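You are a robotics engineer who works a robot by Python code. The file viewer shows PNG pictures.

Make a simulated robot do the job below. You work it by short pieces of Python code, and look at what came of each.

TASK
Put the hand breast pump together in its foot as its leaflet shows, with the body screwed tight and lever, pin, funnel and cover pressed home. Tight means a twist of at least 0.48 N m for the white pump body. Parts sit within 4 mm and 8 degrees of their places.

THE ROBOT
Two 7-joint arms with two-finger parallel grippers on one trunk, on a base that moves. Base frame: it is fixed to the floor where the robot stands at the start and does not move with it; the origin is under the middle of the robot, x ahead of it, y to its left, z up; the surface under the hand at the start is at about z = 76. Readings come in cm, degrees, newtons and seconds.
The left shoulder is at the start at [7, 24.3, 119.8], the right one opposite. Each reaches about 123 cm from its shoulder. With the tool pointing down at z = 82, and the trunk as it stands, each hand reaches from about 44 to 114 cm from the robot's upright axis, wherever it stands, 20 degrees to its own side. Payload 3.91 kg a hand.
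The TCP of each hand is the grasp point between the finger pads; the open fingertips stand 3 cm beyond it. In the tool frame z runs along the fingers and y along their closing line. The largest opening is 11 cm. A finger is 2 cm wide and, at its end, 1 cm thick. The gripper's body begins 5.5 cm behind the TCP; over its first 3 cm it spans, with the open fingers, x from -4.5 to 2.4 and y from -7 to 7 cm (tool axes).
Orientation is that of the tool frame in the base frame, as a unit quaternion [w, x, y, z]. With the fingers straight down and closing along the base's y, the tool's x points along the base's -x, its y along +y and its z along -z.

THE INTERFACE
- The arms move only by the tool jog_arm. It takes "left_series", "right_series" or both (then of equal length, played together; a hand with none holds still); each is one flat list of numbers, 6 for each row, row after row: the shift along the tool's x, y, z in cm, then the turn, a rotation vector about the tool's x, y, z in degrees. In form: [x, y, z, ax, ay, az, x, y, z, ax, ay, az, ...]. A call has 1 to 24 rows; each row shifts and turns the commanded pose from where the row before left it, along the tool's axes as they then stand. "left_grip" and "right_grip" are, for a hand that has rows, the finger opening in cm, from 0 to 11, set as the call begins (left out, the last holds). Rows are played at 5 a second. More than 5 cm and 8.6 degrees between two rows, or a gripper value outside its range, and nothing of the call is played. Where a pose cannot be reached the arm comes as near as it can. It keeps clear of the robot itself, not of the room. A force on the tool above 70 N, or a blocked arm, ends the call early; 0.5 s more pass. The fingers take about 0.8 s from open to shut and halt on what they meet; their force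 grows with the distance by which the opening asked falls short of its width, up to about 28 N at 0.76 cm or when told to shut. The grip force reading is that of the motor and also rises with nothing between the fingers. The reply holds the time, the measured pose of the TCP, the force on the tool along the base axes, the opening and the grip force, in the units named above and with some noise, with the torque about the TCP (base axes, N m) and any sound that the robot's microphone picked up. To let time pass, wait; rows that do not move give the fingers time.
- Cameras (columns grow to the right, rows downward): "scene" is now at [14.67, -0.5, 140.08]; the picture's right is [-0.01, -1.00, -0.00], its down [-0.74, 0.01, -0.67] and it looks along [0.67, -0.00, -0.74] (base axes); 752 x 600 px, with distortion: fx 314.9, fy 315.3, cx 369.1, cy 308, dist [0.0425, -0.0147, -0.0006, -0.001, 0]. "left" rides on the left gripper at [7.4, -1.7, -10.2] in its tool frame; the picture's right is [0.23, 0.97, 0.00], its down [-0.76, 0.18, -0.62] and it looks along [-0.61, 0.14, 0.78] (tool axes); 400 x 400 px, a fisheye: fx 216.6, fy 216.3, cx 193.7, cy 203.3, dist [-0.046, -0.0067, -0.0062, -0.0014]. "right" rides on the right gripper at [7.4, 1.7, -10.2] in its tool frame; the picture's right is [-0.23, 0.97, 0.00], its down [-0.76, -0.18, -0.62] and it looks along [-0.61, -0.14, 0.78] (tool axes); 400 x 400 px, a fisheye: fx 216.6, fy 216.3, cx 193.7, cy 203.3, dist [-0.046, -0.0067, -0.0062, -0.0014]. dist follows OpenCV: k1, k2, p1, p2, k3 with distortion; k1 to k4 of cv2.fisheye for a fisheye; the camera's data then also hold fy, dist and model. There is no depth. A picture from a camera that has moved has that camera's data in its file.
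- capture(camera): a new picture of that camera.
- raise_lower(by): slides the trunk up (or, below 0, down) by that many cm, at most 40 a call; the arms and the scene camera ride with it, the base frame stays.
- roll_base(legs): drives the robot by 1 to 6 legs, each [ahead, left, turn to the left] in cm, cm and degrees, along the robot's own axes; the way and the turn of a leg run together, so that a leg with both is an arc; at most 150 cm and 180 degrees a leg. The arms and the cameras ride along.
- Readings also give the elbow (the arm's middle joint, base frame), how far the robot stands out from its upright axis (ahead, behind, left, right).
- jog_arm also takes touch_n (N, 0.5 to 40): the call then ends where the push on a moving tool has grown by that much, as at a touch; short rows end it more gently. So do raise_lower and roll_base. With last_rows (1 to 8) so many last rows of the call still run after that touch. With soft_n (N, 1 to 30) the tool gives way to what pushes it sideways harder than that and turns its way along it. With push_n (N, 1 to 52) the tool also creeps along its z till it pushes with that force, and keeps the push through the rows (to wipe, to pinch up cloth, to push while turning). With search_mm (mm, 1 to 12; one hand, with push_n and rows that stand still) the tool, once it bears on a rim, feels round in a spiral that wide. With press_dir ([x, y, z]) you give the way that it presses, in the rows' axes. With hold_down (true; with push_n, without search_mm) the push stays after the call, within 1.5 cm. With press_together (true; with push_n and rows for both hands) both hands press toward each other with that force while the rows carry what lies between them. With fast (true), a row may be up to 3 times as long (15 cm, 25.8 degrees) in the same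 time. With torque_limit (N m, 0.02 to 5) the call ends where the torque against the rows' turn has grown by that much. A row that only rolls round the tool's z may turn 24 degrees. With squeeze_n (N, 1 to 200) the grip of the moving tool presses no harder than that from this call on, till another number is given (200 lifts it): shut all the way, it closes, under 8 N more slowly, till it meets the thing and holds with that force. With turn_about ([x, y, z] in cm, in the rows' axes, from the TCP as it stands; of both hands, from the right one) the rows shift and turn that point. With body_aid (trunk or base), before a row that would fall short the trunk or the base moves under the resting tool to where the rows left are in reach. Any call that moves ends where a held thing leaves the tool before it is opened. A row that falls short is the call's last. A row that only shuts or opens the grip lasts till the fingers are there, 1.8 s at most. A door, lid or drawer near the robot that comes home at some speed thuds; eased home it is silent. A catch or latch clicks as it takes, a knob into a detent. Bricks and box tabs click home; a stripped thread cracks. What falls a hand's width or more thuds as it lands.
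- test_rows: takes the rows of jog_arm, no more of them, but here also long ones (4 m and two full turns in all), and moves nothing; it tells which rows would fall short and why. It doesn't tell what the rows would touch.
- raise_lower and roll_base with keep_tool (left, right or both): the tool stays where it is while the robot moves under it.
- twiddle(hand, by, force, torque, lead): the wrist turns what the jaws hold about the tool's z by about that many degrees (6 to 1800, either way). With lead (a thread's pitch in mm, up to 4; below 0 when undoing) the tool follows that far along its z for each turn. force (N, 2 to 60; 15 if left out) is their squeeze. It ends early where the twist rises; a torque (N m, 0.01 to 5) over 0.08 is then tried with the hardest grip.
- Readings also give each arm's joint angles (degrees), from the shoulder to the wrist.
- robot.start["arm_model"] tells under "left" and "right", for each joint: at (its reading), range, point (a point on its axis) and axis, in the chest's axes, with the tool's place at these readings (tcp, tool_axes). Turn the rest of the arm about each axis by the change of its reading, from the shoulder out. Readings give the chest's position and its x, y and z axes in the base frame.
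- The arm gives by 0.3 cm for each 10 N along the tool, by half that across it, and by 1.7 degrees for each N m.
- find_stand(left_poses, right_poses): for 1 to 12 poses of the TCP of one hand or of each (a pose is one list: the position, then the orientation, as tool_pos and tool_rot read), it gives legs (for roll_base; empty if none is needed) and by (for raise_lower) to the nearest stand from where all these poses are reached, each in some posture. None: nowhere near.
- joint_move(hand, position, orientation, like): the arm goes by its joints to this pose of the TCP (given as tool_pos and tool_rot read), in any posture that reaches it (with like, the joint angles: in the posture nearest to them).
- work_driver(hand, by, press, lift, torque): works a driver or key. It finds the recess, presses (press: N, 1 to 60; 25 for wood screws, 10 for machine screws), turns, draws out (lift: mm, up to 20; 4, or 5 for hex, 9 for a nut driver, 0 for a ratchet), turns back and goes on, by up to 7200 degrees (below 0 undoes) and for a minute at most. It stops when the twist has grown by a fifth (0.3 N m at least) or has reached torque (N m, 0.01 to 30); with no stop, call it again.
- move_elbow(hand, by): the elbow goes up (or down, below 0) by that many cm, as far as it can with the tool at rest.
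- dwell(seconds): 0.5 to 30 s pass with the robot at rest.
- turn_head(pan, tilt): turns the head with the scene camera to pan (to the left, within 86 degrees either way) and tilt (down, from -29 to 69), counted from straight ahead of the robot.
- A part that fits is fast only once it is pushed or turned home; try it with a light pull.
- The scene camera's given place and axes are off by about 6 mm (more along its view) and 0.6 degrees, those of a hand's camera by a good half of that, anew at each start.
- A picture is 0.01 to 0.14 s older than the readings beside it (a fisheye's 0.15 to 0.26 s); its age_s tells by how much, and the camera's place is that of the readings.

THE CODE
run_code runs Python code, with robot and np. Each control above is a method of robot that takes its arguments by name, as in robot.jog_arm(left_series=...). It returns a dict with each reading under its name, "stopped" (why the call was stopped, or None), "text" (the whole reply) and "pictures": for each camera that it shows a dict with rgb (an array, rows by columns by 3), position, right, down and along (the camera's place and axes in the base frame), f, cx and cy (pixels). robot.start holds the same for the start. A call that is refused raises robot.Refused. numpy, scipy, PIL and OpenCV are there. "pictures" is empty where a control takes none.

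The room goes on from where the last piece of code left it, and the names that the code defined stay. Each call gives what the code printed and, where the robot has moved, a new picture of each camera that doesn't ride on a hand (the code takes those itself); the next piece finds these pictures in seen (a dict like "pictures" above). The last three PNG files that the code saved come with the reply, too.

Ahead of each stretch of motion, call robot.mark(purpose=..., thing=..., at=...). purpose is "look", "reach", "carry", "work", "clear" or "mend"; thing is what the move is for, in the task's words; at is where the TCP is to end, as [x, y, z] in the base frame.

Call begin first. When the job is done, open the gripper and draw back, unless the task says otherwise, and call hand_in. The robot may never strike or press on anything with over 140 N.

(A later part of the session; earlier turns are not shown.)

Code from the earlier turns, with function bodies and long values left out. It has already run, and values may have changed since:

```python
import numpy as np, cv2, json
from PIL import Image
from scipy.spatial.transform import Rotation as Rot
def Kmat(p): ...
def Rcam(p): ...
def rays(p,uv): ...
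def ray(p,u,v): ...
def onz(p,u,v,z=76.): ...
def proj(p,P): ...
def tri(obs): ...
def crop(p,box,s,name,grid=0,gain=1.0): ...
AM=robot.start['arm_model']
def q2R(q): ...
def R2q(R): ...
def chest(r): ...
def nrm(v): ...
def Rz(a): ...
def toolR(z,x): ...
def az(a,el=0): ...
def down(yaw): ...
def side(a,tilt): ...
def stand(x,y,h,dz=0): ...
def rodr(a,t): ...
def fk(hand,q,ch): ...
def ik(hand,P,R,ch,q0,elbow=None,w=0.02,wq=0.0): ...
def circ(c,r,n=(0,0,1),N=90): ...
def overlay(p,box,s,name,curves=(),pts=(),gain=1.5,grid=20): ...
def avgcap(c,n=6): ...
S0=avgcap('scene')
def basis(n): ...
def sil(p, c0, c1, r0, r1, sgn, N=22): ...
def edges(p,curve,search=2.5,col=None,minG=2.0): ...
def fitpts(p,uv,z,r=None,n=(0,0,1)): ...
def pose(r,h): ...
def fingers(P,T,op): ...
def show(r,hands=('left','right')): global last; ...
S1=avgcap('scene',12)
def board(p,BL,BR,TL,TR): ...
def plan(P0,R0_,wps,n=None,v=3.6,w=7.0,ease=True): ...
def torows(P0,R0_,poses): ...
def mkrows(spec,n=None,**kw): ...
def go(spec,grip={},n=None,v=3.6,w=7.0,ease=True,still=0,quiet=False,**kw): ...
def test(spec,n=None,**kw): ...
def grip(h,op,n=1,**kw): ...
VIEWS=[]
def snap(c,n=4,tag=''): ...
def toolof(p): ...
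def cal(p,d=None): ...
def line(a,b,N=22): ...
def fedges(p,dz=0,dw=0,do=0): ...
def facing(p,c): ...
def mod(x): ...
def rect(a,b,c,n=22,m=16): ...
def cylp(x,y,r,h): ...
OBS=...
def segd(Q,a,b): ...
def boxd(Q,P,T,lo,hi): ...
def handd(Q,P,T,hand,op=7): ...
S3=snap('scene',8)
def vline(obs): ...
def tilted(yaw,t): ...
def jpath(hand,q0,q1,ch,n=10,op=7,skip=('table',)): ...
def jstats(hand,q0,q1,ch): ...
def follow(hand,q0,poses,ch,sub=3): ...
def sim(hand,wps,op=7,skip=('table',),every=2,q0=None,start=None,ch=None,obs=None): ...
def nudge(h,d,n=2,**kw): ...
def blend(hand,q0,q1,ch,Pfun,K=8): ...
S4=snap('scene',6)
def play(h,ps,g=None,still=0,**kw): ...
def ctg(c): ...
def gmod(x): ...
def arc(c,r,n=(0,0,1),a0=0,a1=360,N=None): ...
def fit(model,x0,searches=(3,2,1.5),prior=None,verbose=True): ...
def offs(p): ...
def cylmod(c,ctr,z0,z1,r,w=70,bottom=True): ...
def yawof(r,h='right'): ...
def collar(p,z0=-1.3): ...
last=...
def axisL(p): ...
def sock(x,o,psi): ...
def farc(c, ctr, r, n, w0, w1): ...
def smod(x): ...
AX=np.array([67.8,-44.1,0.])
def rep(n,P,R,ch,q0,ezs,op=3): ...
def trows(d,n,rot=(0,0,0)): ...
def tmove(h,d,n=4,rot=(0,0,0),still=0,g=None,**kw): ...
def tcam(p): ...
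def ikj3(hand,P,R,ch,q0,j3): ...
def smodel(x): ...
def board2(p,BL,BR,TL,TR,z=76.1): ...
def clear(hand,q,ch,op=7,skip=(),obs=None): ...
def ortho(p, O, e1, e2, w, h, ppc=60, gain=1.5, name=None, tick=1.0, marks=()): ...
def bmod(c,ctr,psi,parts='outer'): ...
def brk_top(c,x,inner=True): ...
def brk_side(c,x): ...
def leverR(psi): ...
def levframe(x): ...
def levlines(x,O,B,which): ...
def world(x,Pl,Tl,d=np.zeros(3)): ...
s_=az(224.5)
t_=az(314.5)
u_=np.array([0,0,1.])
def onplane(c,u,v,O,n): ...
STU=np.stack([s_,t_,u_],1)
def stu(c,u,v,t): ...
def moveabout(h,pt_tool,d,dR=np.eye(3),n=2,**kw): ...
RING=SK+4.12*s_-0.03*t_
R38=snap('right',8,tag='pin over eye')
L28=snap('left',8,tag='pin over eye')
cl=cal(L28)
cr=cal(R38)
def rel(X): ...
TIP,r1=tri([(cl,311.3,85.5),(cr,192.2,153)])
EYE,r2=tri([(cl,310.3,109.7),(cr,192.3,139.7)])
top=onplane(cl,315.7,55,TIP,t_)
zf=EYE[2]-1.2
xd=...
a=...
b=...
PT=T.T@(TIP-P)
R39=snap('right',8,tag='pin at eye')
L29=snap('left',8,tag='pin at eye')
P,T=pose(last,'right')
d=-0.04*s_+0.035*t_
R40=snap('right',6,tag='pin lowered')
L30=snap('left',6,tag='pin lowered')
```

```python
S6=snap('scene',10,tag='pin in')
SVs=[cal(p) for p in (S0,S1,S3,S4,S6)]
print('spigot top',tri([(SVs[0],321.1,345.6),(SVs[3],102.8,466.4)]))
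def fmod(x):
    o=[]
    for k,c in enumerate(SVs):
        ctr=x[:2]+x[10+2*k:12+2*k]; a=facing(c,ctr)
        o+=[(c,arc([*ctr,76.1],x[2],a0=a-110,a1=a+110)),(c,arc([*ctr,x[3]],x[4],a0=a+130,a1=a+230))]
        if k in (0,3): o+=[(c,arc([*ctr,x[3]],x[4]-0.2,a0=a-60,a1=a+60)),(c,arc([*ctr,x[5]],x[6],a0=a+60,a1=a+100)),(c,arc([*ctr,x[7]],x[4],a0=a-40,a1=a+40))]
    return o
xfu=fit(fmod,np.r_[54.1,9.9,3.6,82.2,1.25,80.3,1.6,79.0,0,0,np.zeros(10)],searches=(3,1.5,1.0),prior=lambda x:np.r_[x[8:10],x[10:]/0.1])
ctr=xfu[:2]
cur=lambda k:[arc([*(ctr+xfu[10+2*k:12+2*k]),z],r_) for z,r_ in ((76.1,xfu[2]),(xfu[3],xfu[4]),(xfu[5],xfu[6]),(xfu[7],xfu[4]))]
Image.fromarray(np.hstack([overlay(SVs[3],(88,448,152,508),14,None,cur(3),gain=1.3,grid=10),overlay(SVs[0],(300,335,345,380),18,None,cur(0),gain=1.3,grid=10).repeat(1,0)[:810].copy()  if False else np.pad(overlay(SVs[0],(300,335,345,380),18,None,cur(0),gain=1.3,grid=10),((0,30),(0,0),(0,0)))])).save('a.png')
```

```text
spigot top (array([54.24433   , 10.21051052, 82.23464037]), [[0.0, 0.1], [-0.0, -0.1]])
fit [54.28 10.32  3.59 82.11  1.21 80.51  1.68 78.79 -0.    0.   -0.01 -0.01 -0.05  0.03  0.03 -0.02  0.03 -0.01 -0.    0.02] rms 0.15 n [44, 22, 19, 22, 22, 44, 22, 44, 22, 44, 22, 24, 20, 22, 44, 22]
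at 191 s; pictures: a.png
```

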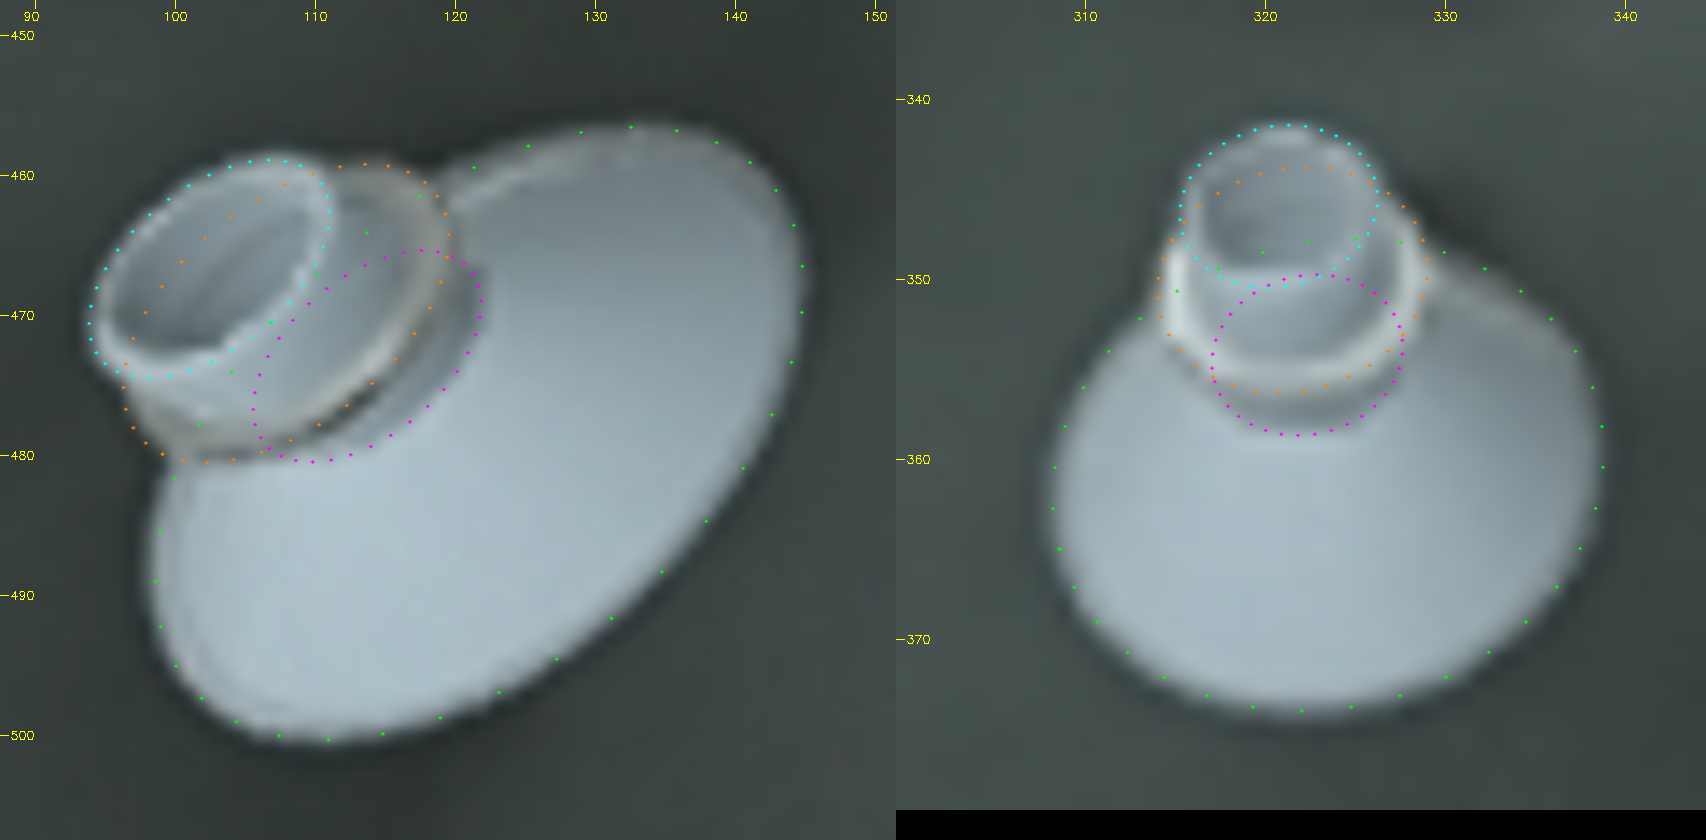

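```python
for k,v in OBS.items(): print(k, np.array(v).shape, np.round(np.array(v).min(0),1), np.round(np.array(v).max(0),1))
```

```text
pumpleaf (1232, 3) [33.7 17.6 76. ] [ 60.6  63.  102. ]
ventleaf (704, 3) [ 72.3 -20.9  76. ] [ 96.3  23.5 102.3]
clearbottle (48, 3) [ 76.5 -58.4  76. ] [ 82.5 -52.5  90. ]
bluejar (48, 3) [51.3 -9.6 76. ] [57.7 -3.3 82.5]
greenjar (48, 3) [63.  -7.9 76. ] [69.  -2.  82.5]
spider (48, 3) [ 62.6 -27.4  76. ] [ 72.4 -17.6  80.5]
whitestem (48, 3) [ 82.9 -33.2  76. ] [ 90.1 -26.1  83. ]
teat (48, 3) [ 82.6 -41.8  76. ] [ 87.4 -37.1  81. ]
tealcap (48, 3) [ 94.  -26.9  76. ] [100. -21.  83.]
orange (48, 3) [74.7 41.4 76. ] [80.1 46.7 84.5]
tan (48, 3) [76.5 52.5 76. ] [81.7 57.6 84. ]
backwall (4500, 3) [ 79.5 -87.7  70. ] [117.5  88.2 170. ]
rightwall (1800, 3) [ -29.1 -119.4   70. ] [117.5 -87.7 170. ]
table (2025, 3) [ 26.3 -66.9  76.1] [110.5  90.6  76.1]
pump (97, 3) [ 63.6 -48.3  76. ] [ 73.1 -38.8  95. ]
at 191 s; pictures: none, as the robot has not moved
```

```python
S=snap('scene',2); L=snap('left',2); Rr=snap('right',2)
crop(S,(0,0,752,600),1,'s.png',grid=50,gain=1.3)
Image.fromarray(np.hstack([crop(L,(0,0,400,400),2,None,gain=1.3),crop(Rr,(0,0,400,400),2,None,gain=1.3)])).save('h.png')
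```

```text
at 191 s; pictures: s.png, h.png
```

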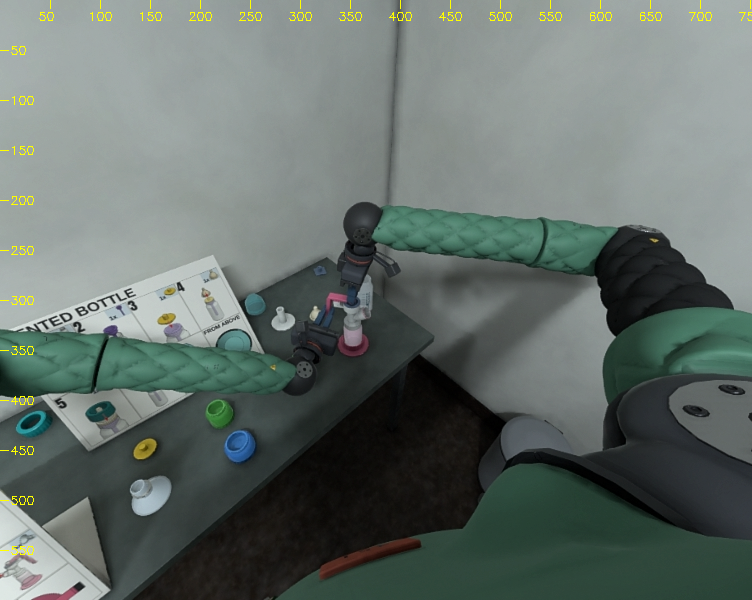

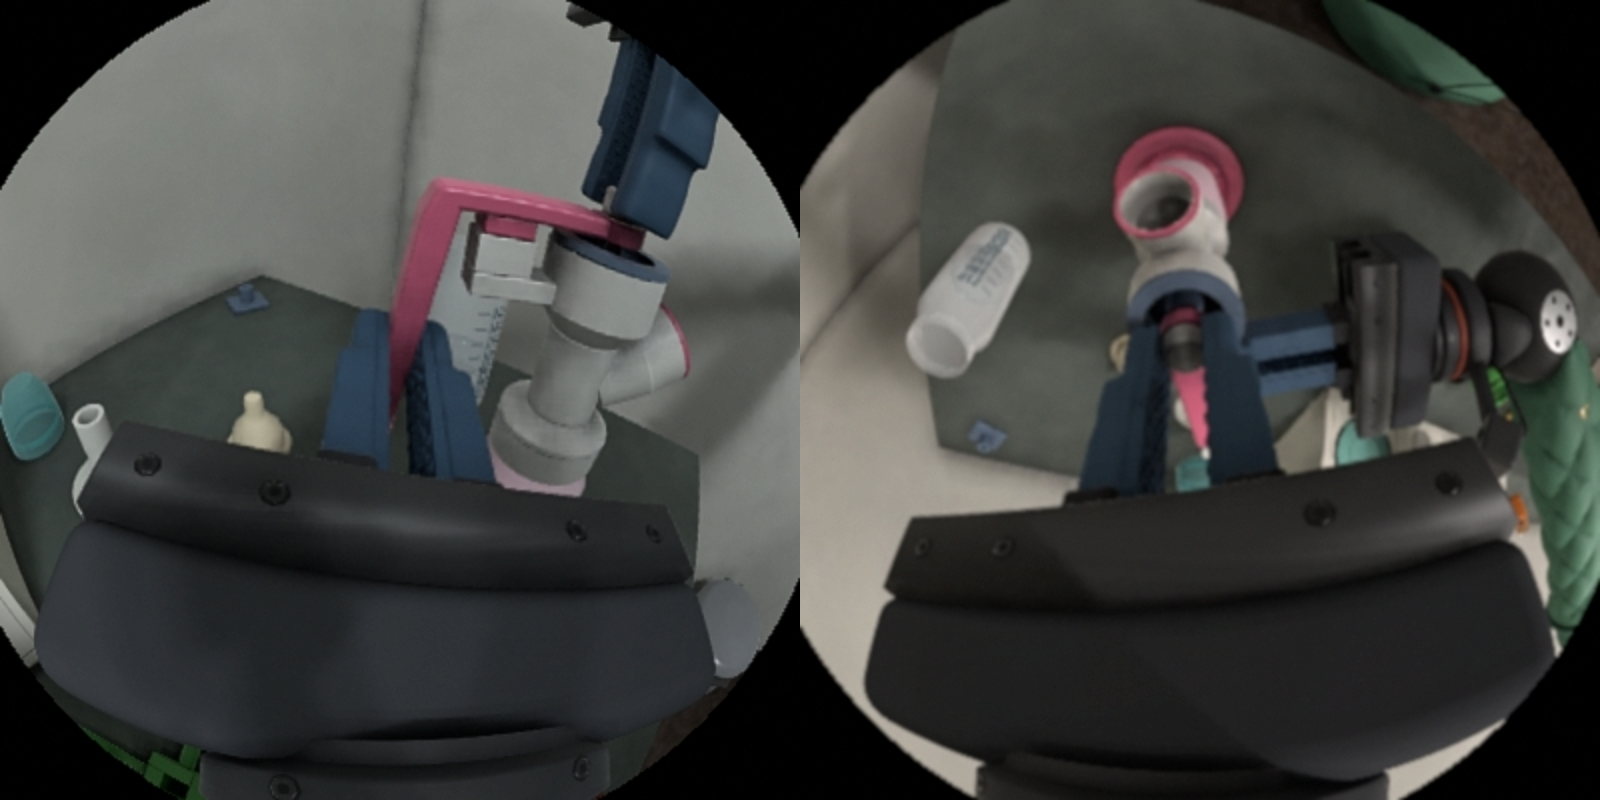

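```python
print(np.array(AM['left']['range']).tolist()); print(np.array(AM['right']['range']).tolist())
Rr=snap('right',4); L=snap('left',4); S=snap('scene',4)
cR=cal(Rr); cL=cal(L); cS=cal(S)
print('offs R',offs(Rr).round(2),'L',offs(L).round(2))
def pumpcurves(ax,psi):
    a=np.array([ax[0],ax[1],0.]); U=np.array([0,0,1.])
    return [arc(a+93.45*U,2.2),arc(a+76.3*U,4.59),arc(a+4.08*az(psi)+90.74*U,1.6,az(psi,35)),arc(a+84.88*U,2.34)]
a=overlay(cR,(140,50,250,200),7,None,pumpcurves(AX,225.5),gain=1.3)
b=overlay(cL,(200,60,360,270),5,None,pumpcurves(AX,225.5),gain=1.3)
Image.fromarray(np.hstack([a,b])).save('h.png')
crop(S,(120,460,185,525),12,'s.png',grid=10,gain=1.2)
print([(i,v['cam'],v['tag']) for i,v in enumerate(VIEWS)])
```

```text
[[-66.0, 170.0], [-23.0, 147.0], [-147.0, 147.0], [2.0, 144.0], [-164.0, 164.0], [-115.0, 115.0], [-172.0, 172.0]]
[[-66.0, 170.0], [-23.0, 147.0], [-147.0, 147.0], [2.0, 144.0], [-164.0, 164.0], [-115.0, 115.0], [-172.0, 172.0]]
offs R [-0.16 -0.06  0.05] L [-0.14  0.05  0.14]
[(0, 'right', 'start'), (1, 'left', 'start'), (2, 'scene', ''), (3, 'right', ''), (4, 'right', 'at bottle'), (5, 'right', 'bottle held'), (6, 'right', 'bottle over foot'), (7, 'right', 'bottle in'), (8, 'right', 'after bottle'), (9, 'scene', ''), (10, 'right', 'way to valve'), (11, 'right', 'over valve'), (12, 'right', 'at valve'), (13, 'right', 'valve held'), (14, 'right', 'valve over neck'), (15, 'right', 'valve at neck'), (16, 'right', 'valve in'), (17, 'right', 'over body, before drive'), (18, 'right', 'over body, after drive'), (19, 'scene', ''), (20, 'left', 'before bottle'), (21, 'left', 'round bottle'), (22, 'right', 'round cup'), (23, 'left', 'bottle held'), (24, 'right', 'body held'), (25, 'left', 'body held far'), (26, 'right', 'body over neck'), (27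, 'left', 'body over neck'), (28, 'left', 'body on neck'), (29, 'right', 'body on neck'), (30, 'left', 'body shifted'), (31, 'left', 'body on thread'), (32, 'left', 'screwing'), (33, 'left', 'screwing'), (34, 'right', 'above body, socket side'), (35, 'right', 'regripped'), (36, 'left', 'screwing'), (37, 'left', 'screwing'), (38, 'left', 'screwing'), (39, 'left', 'screwing'), (40, 'right', 'tight'), (41, 'left', 'tight'), (42, 'right', 'turned'), (43, 'right', 'above empty cup'), (44, 'left', 'pump from side'), (45, 'right', 'over diaphragm'), (46, 'right', 'over diaphragm 2'), (47, 'right', 'diaphragm held'), (48, 'right', 'diaphragm over cup'), (49, 'left', 'diaphragm over cup'), (50, 'left', 'diaphragm in cup'), (51, 'right', 'diaphragm seated'), (52, 'left', 'diaphragm seated'), (53, 'scene', 'pump with diaphragm'), (54, 'left', 'over lever high'), (55, 'left', 'over lever'), (56, 'left', 'lever gripped'), (57, 'left', 'lever beside'), (58, 'right', 'lever beside'), (59, 'left', 'peg over socket'), (60, 'right', 'peg over socket'), (61, 'left', 'peg over socket 2'), (62, 'right', 'peg over socket 2'), (63, 'left', 'peg lowered'), (64, 'right', 'over pin'), (65, 'right', 'at pin'), (66, 'right', 'pin gripped'), (67, 'right', 'pin over eye'), (68, 'left', 'pin over eye'), (69, 'right', 'pin at eye'), (70, 'left', 'pin at eye'), (71, 'right', 'pin lowered'), (72, 'left', 'pin lowered'), (73, 'scene', 'pin in'), (74, 'scene', ''), (75, 'left', ''), (76, 'right', ''), (77, 'right', ''), (78, 'left', ''), (79, 'scene', '')]
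at 191 s; pictures: h.png, s.png
```

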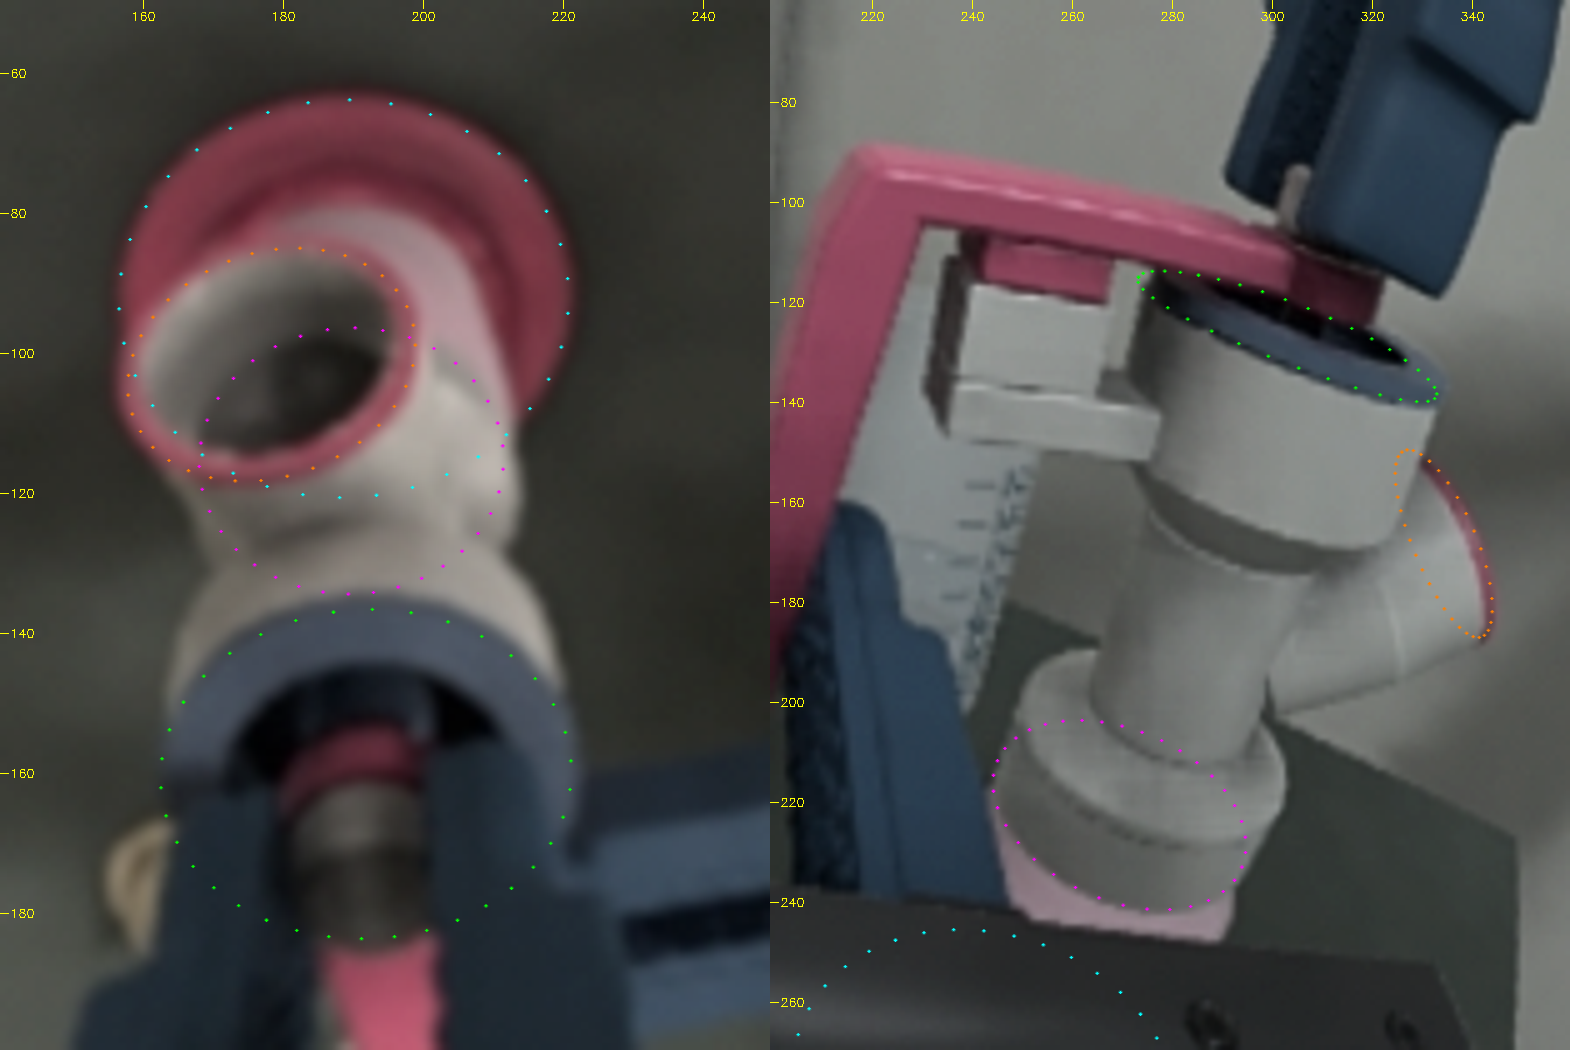

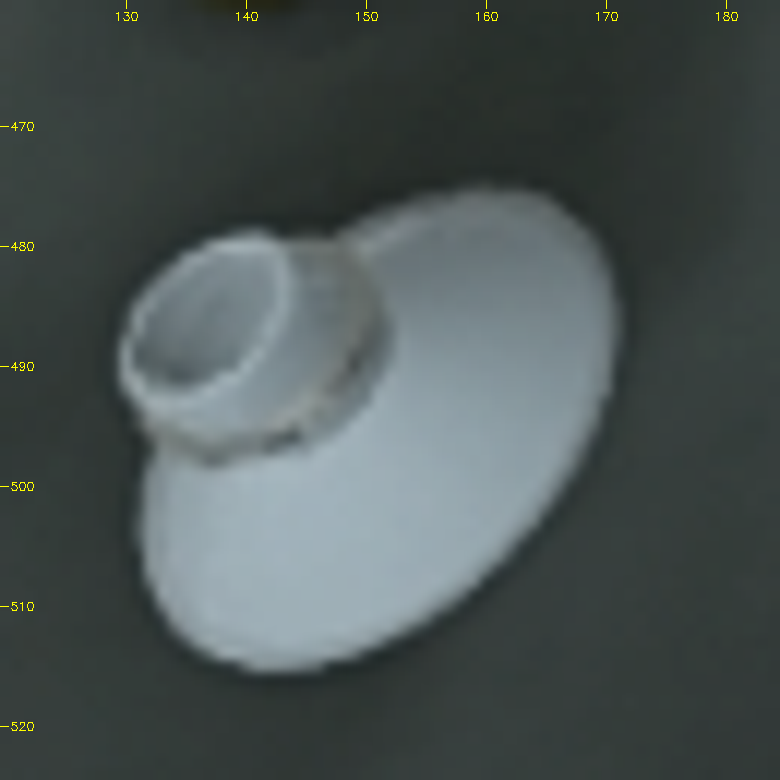

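```python
U=np.array([0,0,1.])
ch0=chest(last); chH=(ch0[0]+[0,0,16],ch0[1])
qR0=np.array(last['right_joint angles']); qL0=np.array(last['left_joint angles'])
A3=np.array([67.72,-44.2,0])
def rep(h,P,R,ch,q0,name,op=7,skip=('table','pump'),j3=None):
    if j3 is None: q,ep,er,pts=ik(h,P,R,ch,q0,wq=0.002)
    else:
        b=ikj3(h,P,R,ch,q0,j3)
        if b is None: print(name,'none'); return q0
        q,pts=b; ep=er=0
    print(name,np.round(P,1),'q',q.round(0),'err',round(ep,1),round(er,1),'el',pts[3].round(0),clear(h,q,ch,op,skip)[:2]); return q
for psi in (165,155,145):
    rim=A3+90.74*U+4.08*az(psi)+4.5*az(psi,35)
    for t in (65,35):
        R=side(psi-180,t); rep('left',rim-1.5*R[:,2],R,chH,qL0,'L psi%d t%d'%(psi,t),j3=-125)
    R=side(psi-90,10); rep('right',A3+86.2*U-1.2*R[:,2],R,chH,qR0,'R hold',j3=-70)
for yaw in (0,30,60):
    q=rep('right',[54.28,10.3,83.7],down(yaw),ch0,qR0,'R funnel yaw%d'%yaw,j3=-70)
for Hh in ([52,-2,112],[48,-8,112],[56,-8,112],[48,-8,105]):
  for aR,tR in ((84,15),(84,0),(95,15),(95,30)):
    Hh=np.array(Hh,float); zR=az(aR,-tR)
    rep('right',Hh-7.6*zR,side(aR,tR),chH,qR0,'R ho %d %d'%(aR,tR),j3=-70)
    R=side(aR-180,30-tR); rep('left',Hh-1.5*R[:,2],R,chH,qL0,'   L',j3=-125)
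```

```text
L psi165 t65 [ 59.6 -42.   94.7] q [  85.   -2. -125.  100.   50.  -64.  -67.] err 0 0 el [ 65.  -1. 140.] [(15.6, 'spider', 'hand'), (17.9, 'clearbottle', 'hand')]
L psi165 t35 [ 59.  -41.9  94.2] q [  76.   -1. -126.  103.   13.  -85.  -57.] err 0 0 el [ 63.   0. 131.] [(15.6, 'spider', 'hand'), (17.8, 'clearbottle', 'hand')]
R hold [ 67.4 -45.3  86.4] q [ 33.  51. -70.  83. 162. -48.  58.] err 0 0 el [ 24. -80. 116.] [(4.3, 'clearbottle', 'hand'), (11.2, 'teat', 'hand')]
L psi155 t65 [ 60.1 -40.6  94.7] q [  85.    1. -125.  102.   47.  -59.  -76.] err 0 0 el [ 66.   2. 140.] [(14.6, 'spider', 'hand'), (18.8, 'clearbottle', 'hand')]
L psi155 t35 [ 59.6 -40.4  94.2] q [  76.    4. -126.  106.    6.  -77.  -63.] err 0 0 el [ 64.   5. 131.] [(14.7, 'spider', 'hand'), (18.7, 'clearbottle', 'hand')]
R hold [ 67.2 -45.3  86.4] q [ 25.  52. -62.  87. 162. -38.  58.] err 0 0 el [ 20. -80. 115.] [(5.5, 'clearbottle', 'hand'), (11.6, 'teat', 'hand')]
L psi145 t65 [ 60.8 -39.4  94.7] q [  85.    4. -125.  103.   45.  -55.  -86.] err 0 0 el [ 66.   5. 140.] [(13.8, 'spider', 'hand'), (19.6, 'clearbottle', 'hand')]
L psi145 t35 [ 60.4 -39.   94.2] q [  76.    8. -125.  108.    1.  -68.  -69.] err 0 0 el [ 64.   9. 131.] [(14.2, 'spider', 'hand'), (19.4, 'clearbottle', 'hand')]
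R hold [ 67.  -45.2  86.4] q [ 17.  51. -53.  91. 162. -29.  58.] err 0 0 el [ 16. -80. 112.] [(6.9, 'clearbottle', 'hand'), (12.1, 'teat', 'hand')]
R funnel yaw0 [54.3 10.3 83.7] q [  48.   -0.  -83.   99.   49. -102.   86.] err 0 0 el [ 48. -39.  95.] [(2.2, 'pumpleaf', 'hand'), (8.6, 'bluejar', 'hand')]
R funnel yaw30 [54.3 10.3 83.7] q [  48.   -0.  -83.   99.   49. -102.   56.] err 0 0 el [ 48. -39.  95.] [(1.5, 'pumpleaf', 'hand'), (8.9, 'bluejar', 'hand')]
R funnel yaw60 [54.3 10.3 83.7] q [  48.   -0.  -83.   99.   49. -102.   26.] err 0 0 el [ 48. -39.  95.] [(1.6, 'pumpleaf', 'hand'), (10.9, 'bluejar', 'hand')]
R ho 84 15 [ 51.2  -9.3 114. ] q [ 37.  41. -70. 129.  76. -27. 153.] err 0 0 el [ 31. -74. 113.] [(24.4, 'rightwall', 'upper'), (29.3, 'bluejar', 'hand')]
   L [ 52.2  -0.6 112.4] q [ 100.   65. -144.  129. -162.  -27.   36.] err 0 0 el [ 42.  55. 148.] [(10.9, 'pumpleaf', 'hand'), (28.1, 'bluejar', 'hand')]
R ho 84 0 [ 51.2  -9.6 112. ] q [ 30.  41. -68. 124. 116. -18. 108.] err 0 0 el [ 27. -73. 110.] [(25.7, 'bluejar', 'hand'), (25.8, 'rightwall', 'upper')]
   L [ 52.1  -0.7 112.8] q [  95.   70. -130.  133.  -40.   19.  -85.] err 0 0 el [ 39.  57. 146.] [(15.4, 'pumpleaf', 'hand'), (27.9, 'bluejar', 'hand')]
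R ho 95 15 [ 52.6  -9.3 114. ] q [ 39.  39. -67. 124.  99. -36. 131.] err 0 0 el [ 33. -72. 113.] [(25.3, 'rightwall', 'upper'), (28.7, 'pumpleaf', 'hand')]
   L [ 51.9  -0.6 112.4] q [  83.   73. -125.  133. -162.  -16.   36.] err 0 0 el [ 36.  59. 142.] [(11.4, 'pumpleaf', 'hand'), (28.2, 'bluejar', 'hand')]
R ho 95 30 [ 52.6  -8.6 115.8] q [ 46.  37. -70. 127.  82. -47. 152.] err 0 0 el [ 38. -71. 116.] [(25.4, 'rightwall', 'upper'), (28.8, 'pumpleaf', 'hand')]
   L [ 51.9  -0.5 112. ] q [  77.   71. -125.  128. -145.  -33.   15.] err 0 0 el [ 37.  58. 140.] [(7.3, 'pumpleaf', 'hand'), (26.4, 'bluejar', 'hand')]
R ho 84 15 [ 47.2 -15.3 114. ] q [ 34.  49. -68. 134.  83. -25. 145.] err 0 0 el [ 25. -79. 116.] [(20.1, 'rightwall', 'upper'), (30.0, 'bluejar', 'hand')]
   L [ 48.2  -6.6 112.4] q [  88.   64. -131.  134. -162.  -17.   34.] err 0 0 el [ 43.  54. 143.] [(13.5, 'pumpleaf', 'hand'), (27.1, 'bluejar', 'hand')]
R ho 84 0 [ 47.2 -15.6 112. ] q [ 26.  49. -66. 129. 127. -19.  96.] err 0 0 el [ 22. -79. 113.] [(21.8, 'rightwall', 'upper'), (27.8, 'bluejar', 'hand')]
   L [ 48.1  -6.7 112.8] q [  87.   65. -123.  138.  -69.   13.  -56.] err 0 0 el [ 43.  55. 143.] [(19.2, 'pumpleaf', 'hand'), (27.9, 'bluejar', 'hand')]
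R ho 95 15 [ 48.6 -15.3 114. ] q [ 36.  47. -67. 129. 105. -35. 125.] err 0 0 el [ 28. -78. 116.] [(20.7, 'rightwall', 'upper'), (29.8, 'bluejar', 'hand')]
   L [ 47.9  -6.6 112.4] q [  79.   67. -124.  137. -124.   -9.   -4.] err 0 0 el [ 40.  56. 140.] [(15.6, 'pumpleaf', 'hand'), (27.2, 'bluejar', 'hand')]
R ho 95 30 [ 48.6 -14.6 115.8] q [ 45.  46. -70. 133.  85. -45. 149.] err 0 0 el [ 33. -78. 119.] [(20.3, 'rightwall', 'upper'), (31.0, 'bluejar', 'hand')]
   L [ 47.9  -6.5 112. ] q [  72.   66. -122.  133. -131.  -27.   -1.] err 0 0 el [ 40.  55. 137.] [(11.1, 'pumpleaf', 'hand'), (25.2, 'bluejar', 'hand')]
R ho 84 15 [ 55.2 -15.3 114. ] q [ 44.  47. -73. 126.  98. -24. 135.] err 0 0 el [ 31. -79. 119.] [(19.7, 'rightwall', 'upper'), (29.9, 'bluejar', 'hand')]
   L [ 56.2  -6.6 112.4] q [  92.   60. -131.  125. -162.  -23.   40.] err 0 0 el [ 47.  52. 145.] [(12.2, 'pumpleaf', 'hand'), (26.0, 'ventleaf', 'hand')]
R ho 84 0 [ 55.2 -15.6 112. ] q [ 38.  47. -73. 121. 144. -20.  85.] err 0 0 el [ 29. -78. 116.] [(21.0, 'rightwall', 'upper'), (26.8, 'spider', 'hand')]
   L [ 56.1  -6.7 112.8] q [  93.   60. -127.  129.  -38.   15.  -82.] err 0 0 el [ 46.  52. 146.] [(18.0, 'pumpleaf', 'hand'), (27.6, 'ventleaf', 'hand')]
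R ho 95 15 [ 56.6 -15.3 114. ] q [ 46.  45. -72. 121. 116. -35. 117.] err 0 0 el [ 33. -77. 119.] [(20.6, 'rightwall', 'upper'), (29.3, 'ventleaf', 'hand')]
   L [ 55.9  -6.6 112.4] q [  87.   63. -128.  130. -136.  -14.   15.] err 0 0 el [ 44.  53. 143.] [(12.5, 'pumpleaf', 'hand'), (27.1, 'bluejar', 'hand')]
R ho 95 30 [ 56.6 -14.6 115.8] q [ 47.  42. -68. 124.  93. -48. 141.] err 0 0 el [ 36. -75. 119.] [(21.8, 'rightwall', 'upper'), (31.1, 'bluejar', 'hand')]
   L [ 55.9  -6.5 112. ] q [  81.   61. -127.  125. -131.  -32.    7.] err 0 0 el [ 45.  53. 140.] [(6.8, 'pumpleaf', 'hand'), (25.1, 'bluejar', 'hand')]
R ho 84 15 [ 47.2 -15.3 107. ] q [ 28.  48. -68. 129.  89. -25. 132.] err 0 0 el [ 23. -78. 113.] [(21.9, 'rightwall', 'upper'), (23.0, 'bluejar', 'hand')]
   L [ 48.2  -6.6 105.4] q [  77.   62. -126.  128. -162.  -19.   29.] err 0 0 el [ 44.  53. 138.] [(8.0, 'pumpleaf', 'hand'), (20.1, 'bluejar', 'hand')]
R ho 84 0 [ 47.2 -15.6 105. ] q [ 28.  48. -74. 123. 147. -20.  72.] err 0 0 el [ 22. -78. 113.] [(21.7, 'bluejar', 'hand'), (21.8, 'spider', 'hand')]
   L [ 48.1  -6.7 105.8] q [  81.   62. -126.  132.  -57.    8.  -73.] err 0 0 el [ 45.  53. 140.] [(13.4, 'pumpleaf', 'hand'), (20.9, 'bluejar', 'hand')]
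R ho 95 15 [ 48.6 -15.3 107. ] q [ 31.  46. -67. 124. 106. -36. 115.] err 0 0 el [ 25. -77. 113.] [(22.5, 'rightwall', 'upper'), (22.9, 'bluejar', 'hand')]
   L [ 47.9  -6.6 105.4] q [  74.   63. -126.  131. -121.  -15.  -11.] err 0 0 el [ 42.  54. 137.] [(10.7, 'pumpleaf', 'hand'), (20.3, 'bluejar', 'hand')]
R ho 95 30 [ 48.6 -14.6 108.8] q [ 39.  45. -72. 129.  84. -43. 142.] err 0 0 el [ 30. -77. 116.] [(21.5, 'rightwall', 'upper'), (24.1, 'bluejar', 'hand')]
   L [ 47.9  -6.5 105. ] q [  68.   62. -124.  126. -131.  -33.   -5.] err 0 0 el [ 42.  53. 134.] [(7.4, 'pumpleaf', 'hand'), (18.2, 'bluejar', 'hand')]
at 191 s; pictures: none, as the robot has not moved
```

```python
for dz in (8,16):
  ch=(ch0[0]+[0,0,dz],ch0[1])
  for a,t in ((65,10),(65,20),(60,20),(72,20)):
    R=side(a,t); P=A3+86.2*U-1.2*R[:,2]; q=np.array([25,52,-62,87,140,-38,58.]); out=[]
    for ez in (105,110,115,120,126,132):
        q,ep,er,pts=ik('right',P,R,ch,q,ez); out.append('%d:%s'%(pts[3][2],q[[2,4,5]].round(0)))
    print(dz,a,t,out)
# left: lever -> wait -> hand-over -> insertion
P0,T0=pose(last,'left')
for aL,tL in ((-70,30),(-65,40),(-75,45)):
    print('LEFT',aL,tL)
    RL=side(aL,tL); Hh=np.array([54,-12,106.]); PL=Hh-1.5*RL[:,2]; W=np.array([57,20,122.])
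    q=sim('left',[(W,RL)],start=(P0-6*T0[:,2]+16*U,T0),ch=chH,every=6)
    q=sim('left',[(PL,RL)],start=(W,RL),q0=q,ch=chH,every=6)
    Ri=side(-25,65); rim=A3+90.74*U+4.08*az(155)+10*az(155,35)
    q=sim('left',[(rim-1.5*Ri[:,2],Ri)],start=(PL,RL),q0=q,ch=chH,every=6)
```

```text
8 65 10 ['105:[-43. 142. -39.]', '109:[-59. 158. -35.]', '110:[-62. 162. -34.]', '111:[-62. 162. -34.]', '111:[-62. 162. -34.]', '111:[-62. 162. -34.]']
8 65 20 ['105:[-40. 121. -38.]', '109:[-54. 134. -32.]', '114:[-72. 151. -27.]', '117:[-82. 162. -26.]', '117:[-82. 162. -26.]', '117:[-82. 162. -25.]']
8 60 20 ['105:[-40. 119. -33.]', '109:[-54. 133. -26.]', '114:[-71. 153. -21.]', '116:[-78. 162. -20.]', '116:[-78. 162. -20.]', '116:[-78. 162. -20.]']
8 72 20 ['105:[-41. 123. -46.]', '109:[-56. 135. -40.]', '114:[-73. 149. -35.]', '118:[-87. 162. -33.]', '118:[-87. 162. -33.]', '118:[-87. 162. -33.]']
16 65 10 ['105:[-31. 129. -48.]', '109:[-46. 146. -42.]', '114:[-61. 162. -38.]', '114:[-61. 162. -38.]', '114:[-61. 162. -38.]', '114:[-61. 162. -38.]']
16 65 20 ['105:[-28. 112. -48.]', '109:[-42. 125. -39.]', '114:[-58. 141. -33.]', '119:[-77. 161. -29.]', '120:[-77. 162. -29.]', '120:[-77. 162. -29.]']
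16 60 20 ['105:[-28. 111. -42.]', '109:[-42. 125. -34.]', '114:[-58. 142. -27.]', '119:[-73. 162. -24.]', '119:[-73. 162. -24.]', '119:[-73. 162. -24.]']
16 72 20 ['105:[-29. 113. -56.]', '109:[-43. 125. -47.]', '114:[-59. 140. -41.]', '119:[-77. 156. -37.]', '121:[-83. 162. -36.]', '121:[-83. 162. -36.]']
LEFT -70 30
   0 [ 66. -32. 105.] [  76.   23. -125.  112.  -44.  -66.  -65.] err 0.0 el [ 63.  23. 132.] [(11.0, 'pump', 'hand'), (19.4, 'bluejar', 'hand')]
   6 [ 63. -13. 111.] [  91.   46. -135.  130.  -48.  -47.  -62.] err 0.0 el [ 55.  43. 144.] [(17.8, 'pumpleaf', 'hand'), (24.3, 'ventleaf', 'hand')]
   12 [ 59.   6. 118.] [ 108.   79. -141.  136.  -62.   -5.  -53.] err 0.0 el [ 30.  61. 148.] [(15.2, 'pumpleaf', 'hand'), (27.9, 'ventleaf', 'hand')]
   17 [ 57.  20. 122.] [ 102.  100. -121.  132.  -51.   33.  -64.] err 0.0 el [ 12.  64. 143.] [(18.1, 'pumpleaf', 'hand'), (29.9, 'backwall', 'hand')]
   0 [ 57.  19. 121.] [ 101.   99. -121.  133.  -52.   31.  -64.] err 0.0 el [ 13.  64. 144.] [(17.6, 'pumpleaf', 'hand'), (30.3, 'backwall', 'hand')]
   6 [ 55.   2. 113.] [  78.   77. -114.  137. -131.    9.   13.] err 0.0 el [ 32.  60. 142.] [(13.2, 'pumpleaf', 'hand'), (28.2, 'bluejar', 'hand')]
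   11 [ 54. -11. 107.] [  51.   61.  -91.  135. -160.   23.   36.] err 0.0 el [ 40.  53. 128.] [(16.5, 'pumpleaf', 'fore'), (22.1, 'bluejar', 'hand')]
   0 [ 54. -12. 106.] [  49.   59.  -90.  135. -161.   27.   38.] err 0.0 el [ 40.  51. 126.] [(16.7, 'pumpleaf', 'fore'), (21.7, 'bluejar', 'hand')]
   6 [ 55. -31. 100.] [  42.   25.  -80.  121. -161.   80.   58.] err 0.0 el [ 48.  26. 109.] [(3.3, 'pumpleaf', 'upper'), (14.0, 'pump', 'hand')]
   9 [ 56. -39.  98.] [  41.   12.  -79.  110. -159.   93.   65.] err 0.0 el [ 49.  14. 107.] [(4.3, 'pumpleaf', 'upper'), (9.2, 'pump', 'hand')]
LEFT -65 40
   0 [ 66. -32. 105.] [  76.   23. -125.  112.  -44.  -66.  -66.] err 0.0 el [ 63.  23. 132.] [(11.0, 'pump', 'hand'), (19.5, 'bluejar', 'hand')]
   6 [ 63. -13. 111.] [  92.   45. -136.  131.  -40.  -48.  -66.] err 0.0 el [ 56.  42. 145.] [(19.3, 'pumpleaf', 'fore'), (24.2, 'ventleaf', 'hand')]
   12 [ 59.   6. 118.] [ 113.   78. -145.  138.   10.  -10. -121.] err 0.0 el [ 31.  61. 149.] [(16.1, 'pumpleaf', 'hand'), (27.9, 'ventleaf', 'hand')]
   17 [ 57.  20. 122.] [ 115.   97. -143.  141.   23.  -16. -140.] err 5.6 el [ 15.  64. 142.] [(16.0, 'pumpleaf', 'hand'), (28.6, 'ventleaf', 'hand')]
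   0 [ 57.  19. 121.] [ 115.   95. -144.  141.   23.  -17. -140.] err 5.3 el [ 17.  64. 143.] [(15.7, 'pumpleaf', 'hand'), (28.8, 'ventleaf', 'hand')]
   6 [ 55.   2. 113.] [ 100.   72. -135.  140.   31.  -20. -140.] err 0.0 el [ 37.  58. 147.] [(14.7, 'pumpleaf', 'hand'), (28.0, 'bluejar', 'hand')]
   11 [ 54. -11. 107.] [  77.   55. -117.  137.   11.  -34. -120.] err 0.0 el [ 49.  49. 137.] [(19.6, 'pumpleaf', 'hand'), (21.9, 'bluejar', 'hand')]
   0 [ 54. -12. 107.] [  76.   53. -116.  137.   12.  -37. -119.] err 0.0 el [ 50.  47. 136.] [(20.4, 'pumpleaf', 'fore'), (21.5, 'bluejar', 'hand')]
   6 [ 55. -31. 100.] [  68.   22. -106.  121.   28.  -72.  -98.] err 0.0 el [ 61.  22. 127.] [(14.0, 'pump', 'hand'), (17.3, 'pumpleaf', 'upper')]
   9 [ 56. -39.  98.] [  66.   12. -103.  110.   36.  -80.  -93.] err 0.0 el [ 61.  12. 124.] [(9.2, 'pump', 'hand'), (15.9, 'pumpleaf', 'upper')]
LEFT -75 45
   0 [ 66. -32. 105.] [  76.   23. -125.  113.  -44.  -66.  -66.] err 0.0 el [ 63.  23. 132.] [(11.0, 'pump', 'hand'), (19.5, 'bluejar', 'hand')]
   6 [ 63. -13. 111.] [  94.   45. -137.  131.  -41.  -44.  -66.] err 0.0 el [ 56.  42. 147.] [(19.1, 'pumpleaf', 'hand'), (24.2, 'ventleaf', 'hand')]
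   12 [ 59.   6. 118.] [ 113.   76. -144.  137.   23.   -9. -137.] err 0.8 el [ 33.  60. 150.] [(16.4, 'pumpleaf', 'hand'), (27.7, 'ventleaf', 'hand')]
   17 [ 57.  20. 122.] [ 113.   94. -143.  137.   16.   -7. -137.] err 7.2 el [ 18.  64. 143.] [(14.3, 'pumpleaf', 'hand'), (27.5, 'ventleaf', 'hand')]
   0 [ 57.  19. 121.] [ 113.   92. -144.  138.   16.   -9. -137.] err 6.8 el [ 19.  63. 144.] [(14.3, 'pumpleaf', 'hand'), (27.7, 'ventleaf', 'hand')]
   6 [ 55.   2. 113.] [ 110.   67. -144.  138.   59.  -17. -169.] err 0.0 el [ 40.  56. 152.] [(15.9, 'pumpleaf', 'hand'), (28.0, 'bluejar', 'hand')]
   11 [ 54. -11. 107.] [  82.   54. -119.  135.   32.  -29. -142.] err 0.0 el [ 50.  48. 140.] [(20.7, 'pumpleaf', 'hand'), (21.9, 'bluejar', 'hand')]
   0 [ 54. -12. 107.] [  79.   53. -117.  135.   30.  -32. -138.] err 0.0 el [ 51.  47. 138.] [(21.0, 'pumpleaf', 'fore'), (21.6, 'bluejar', 'hand')]
   6 [ 55. -31. 100.] [  66.   24. -103.  121.   30.  -72. -104.] err 0.0 el [ 60.  23. 125.] [(14.1, 'pump', 'hand'), (15.4, 'pumpleaf', 'upper')]
   9 [ 56. -39.  98.] [  62.   12. -100.  110.   34.  -82.  -95.] err 0.0 el [ 60.  13. 121.] [(9.2, 'pump', 'hand'), (13.3, 'pumpleaf', 'upper')]
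at 191 s; pictures: none, as the robot has not moved
```

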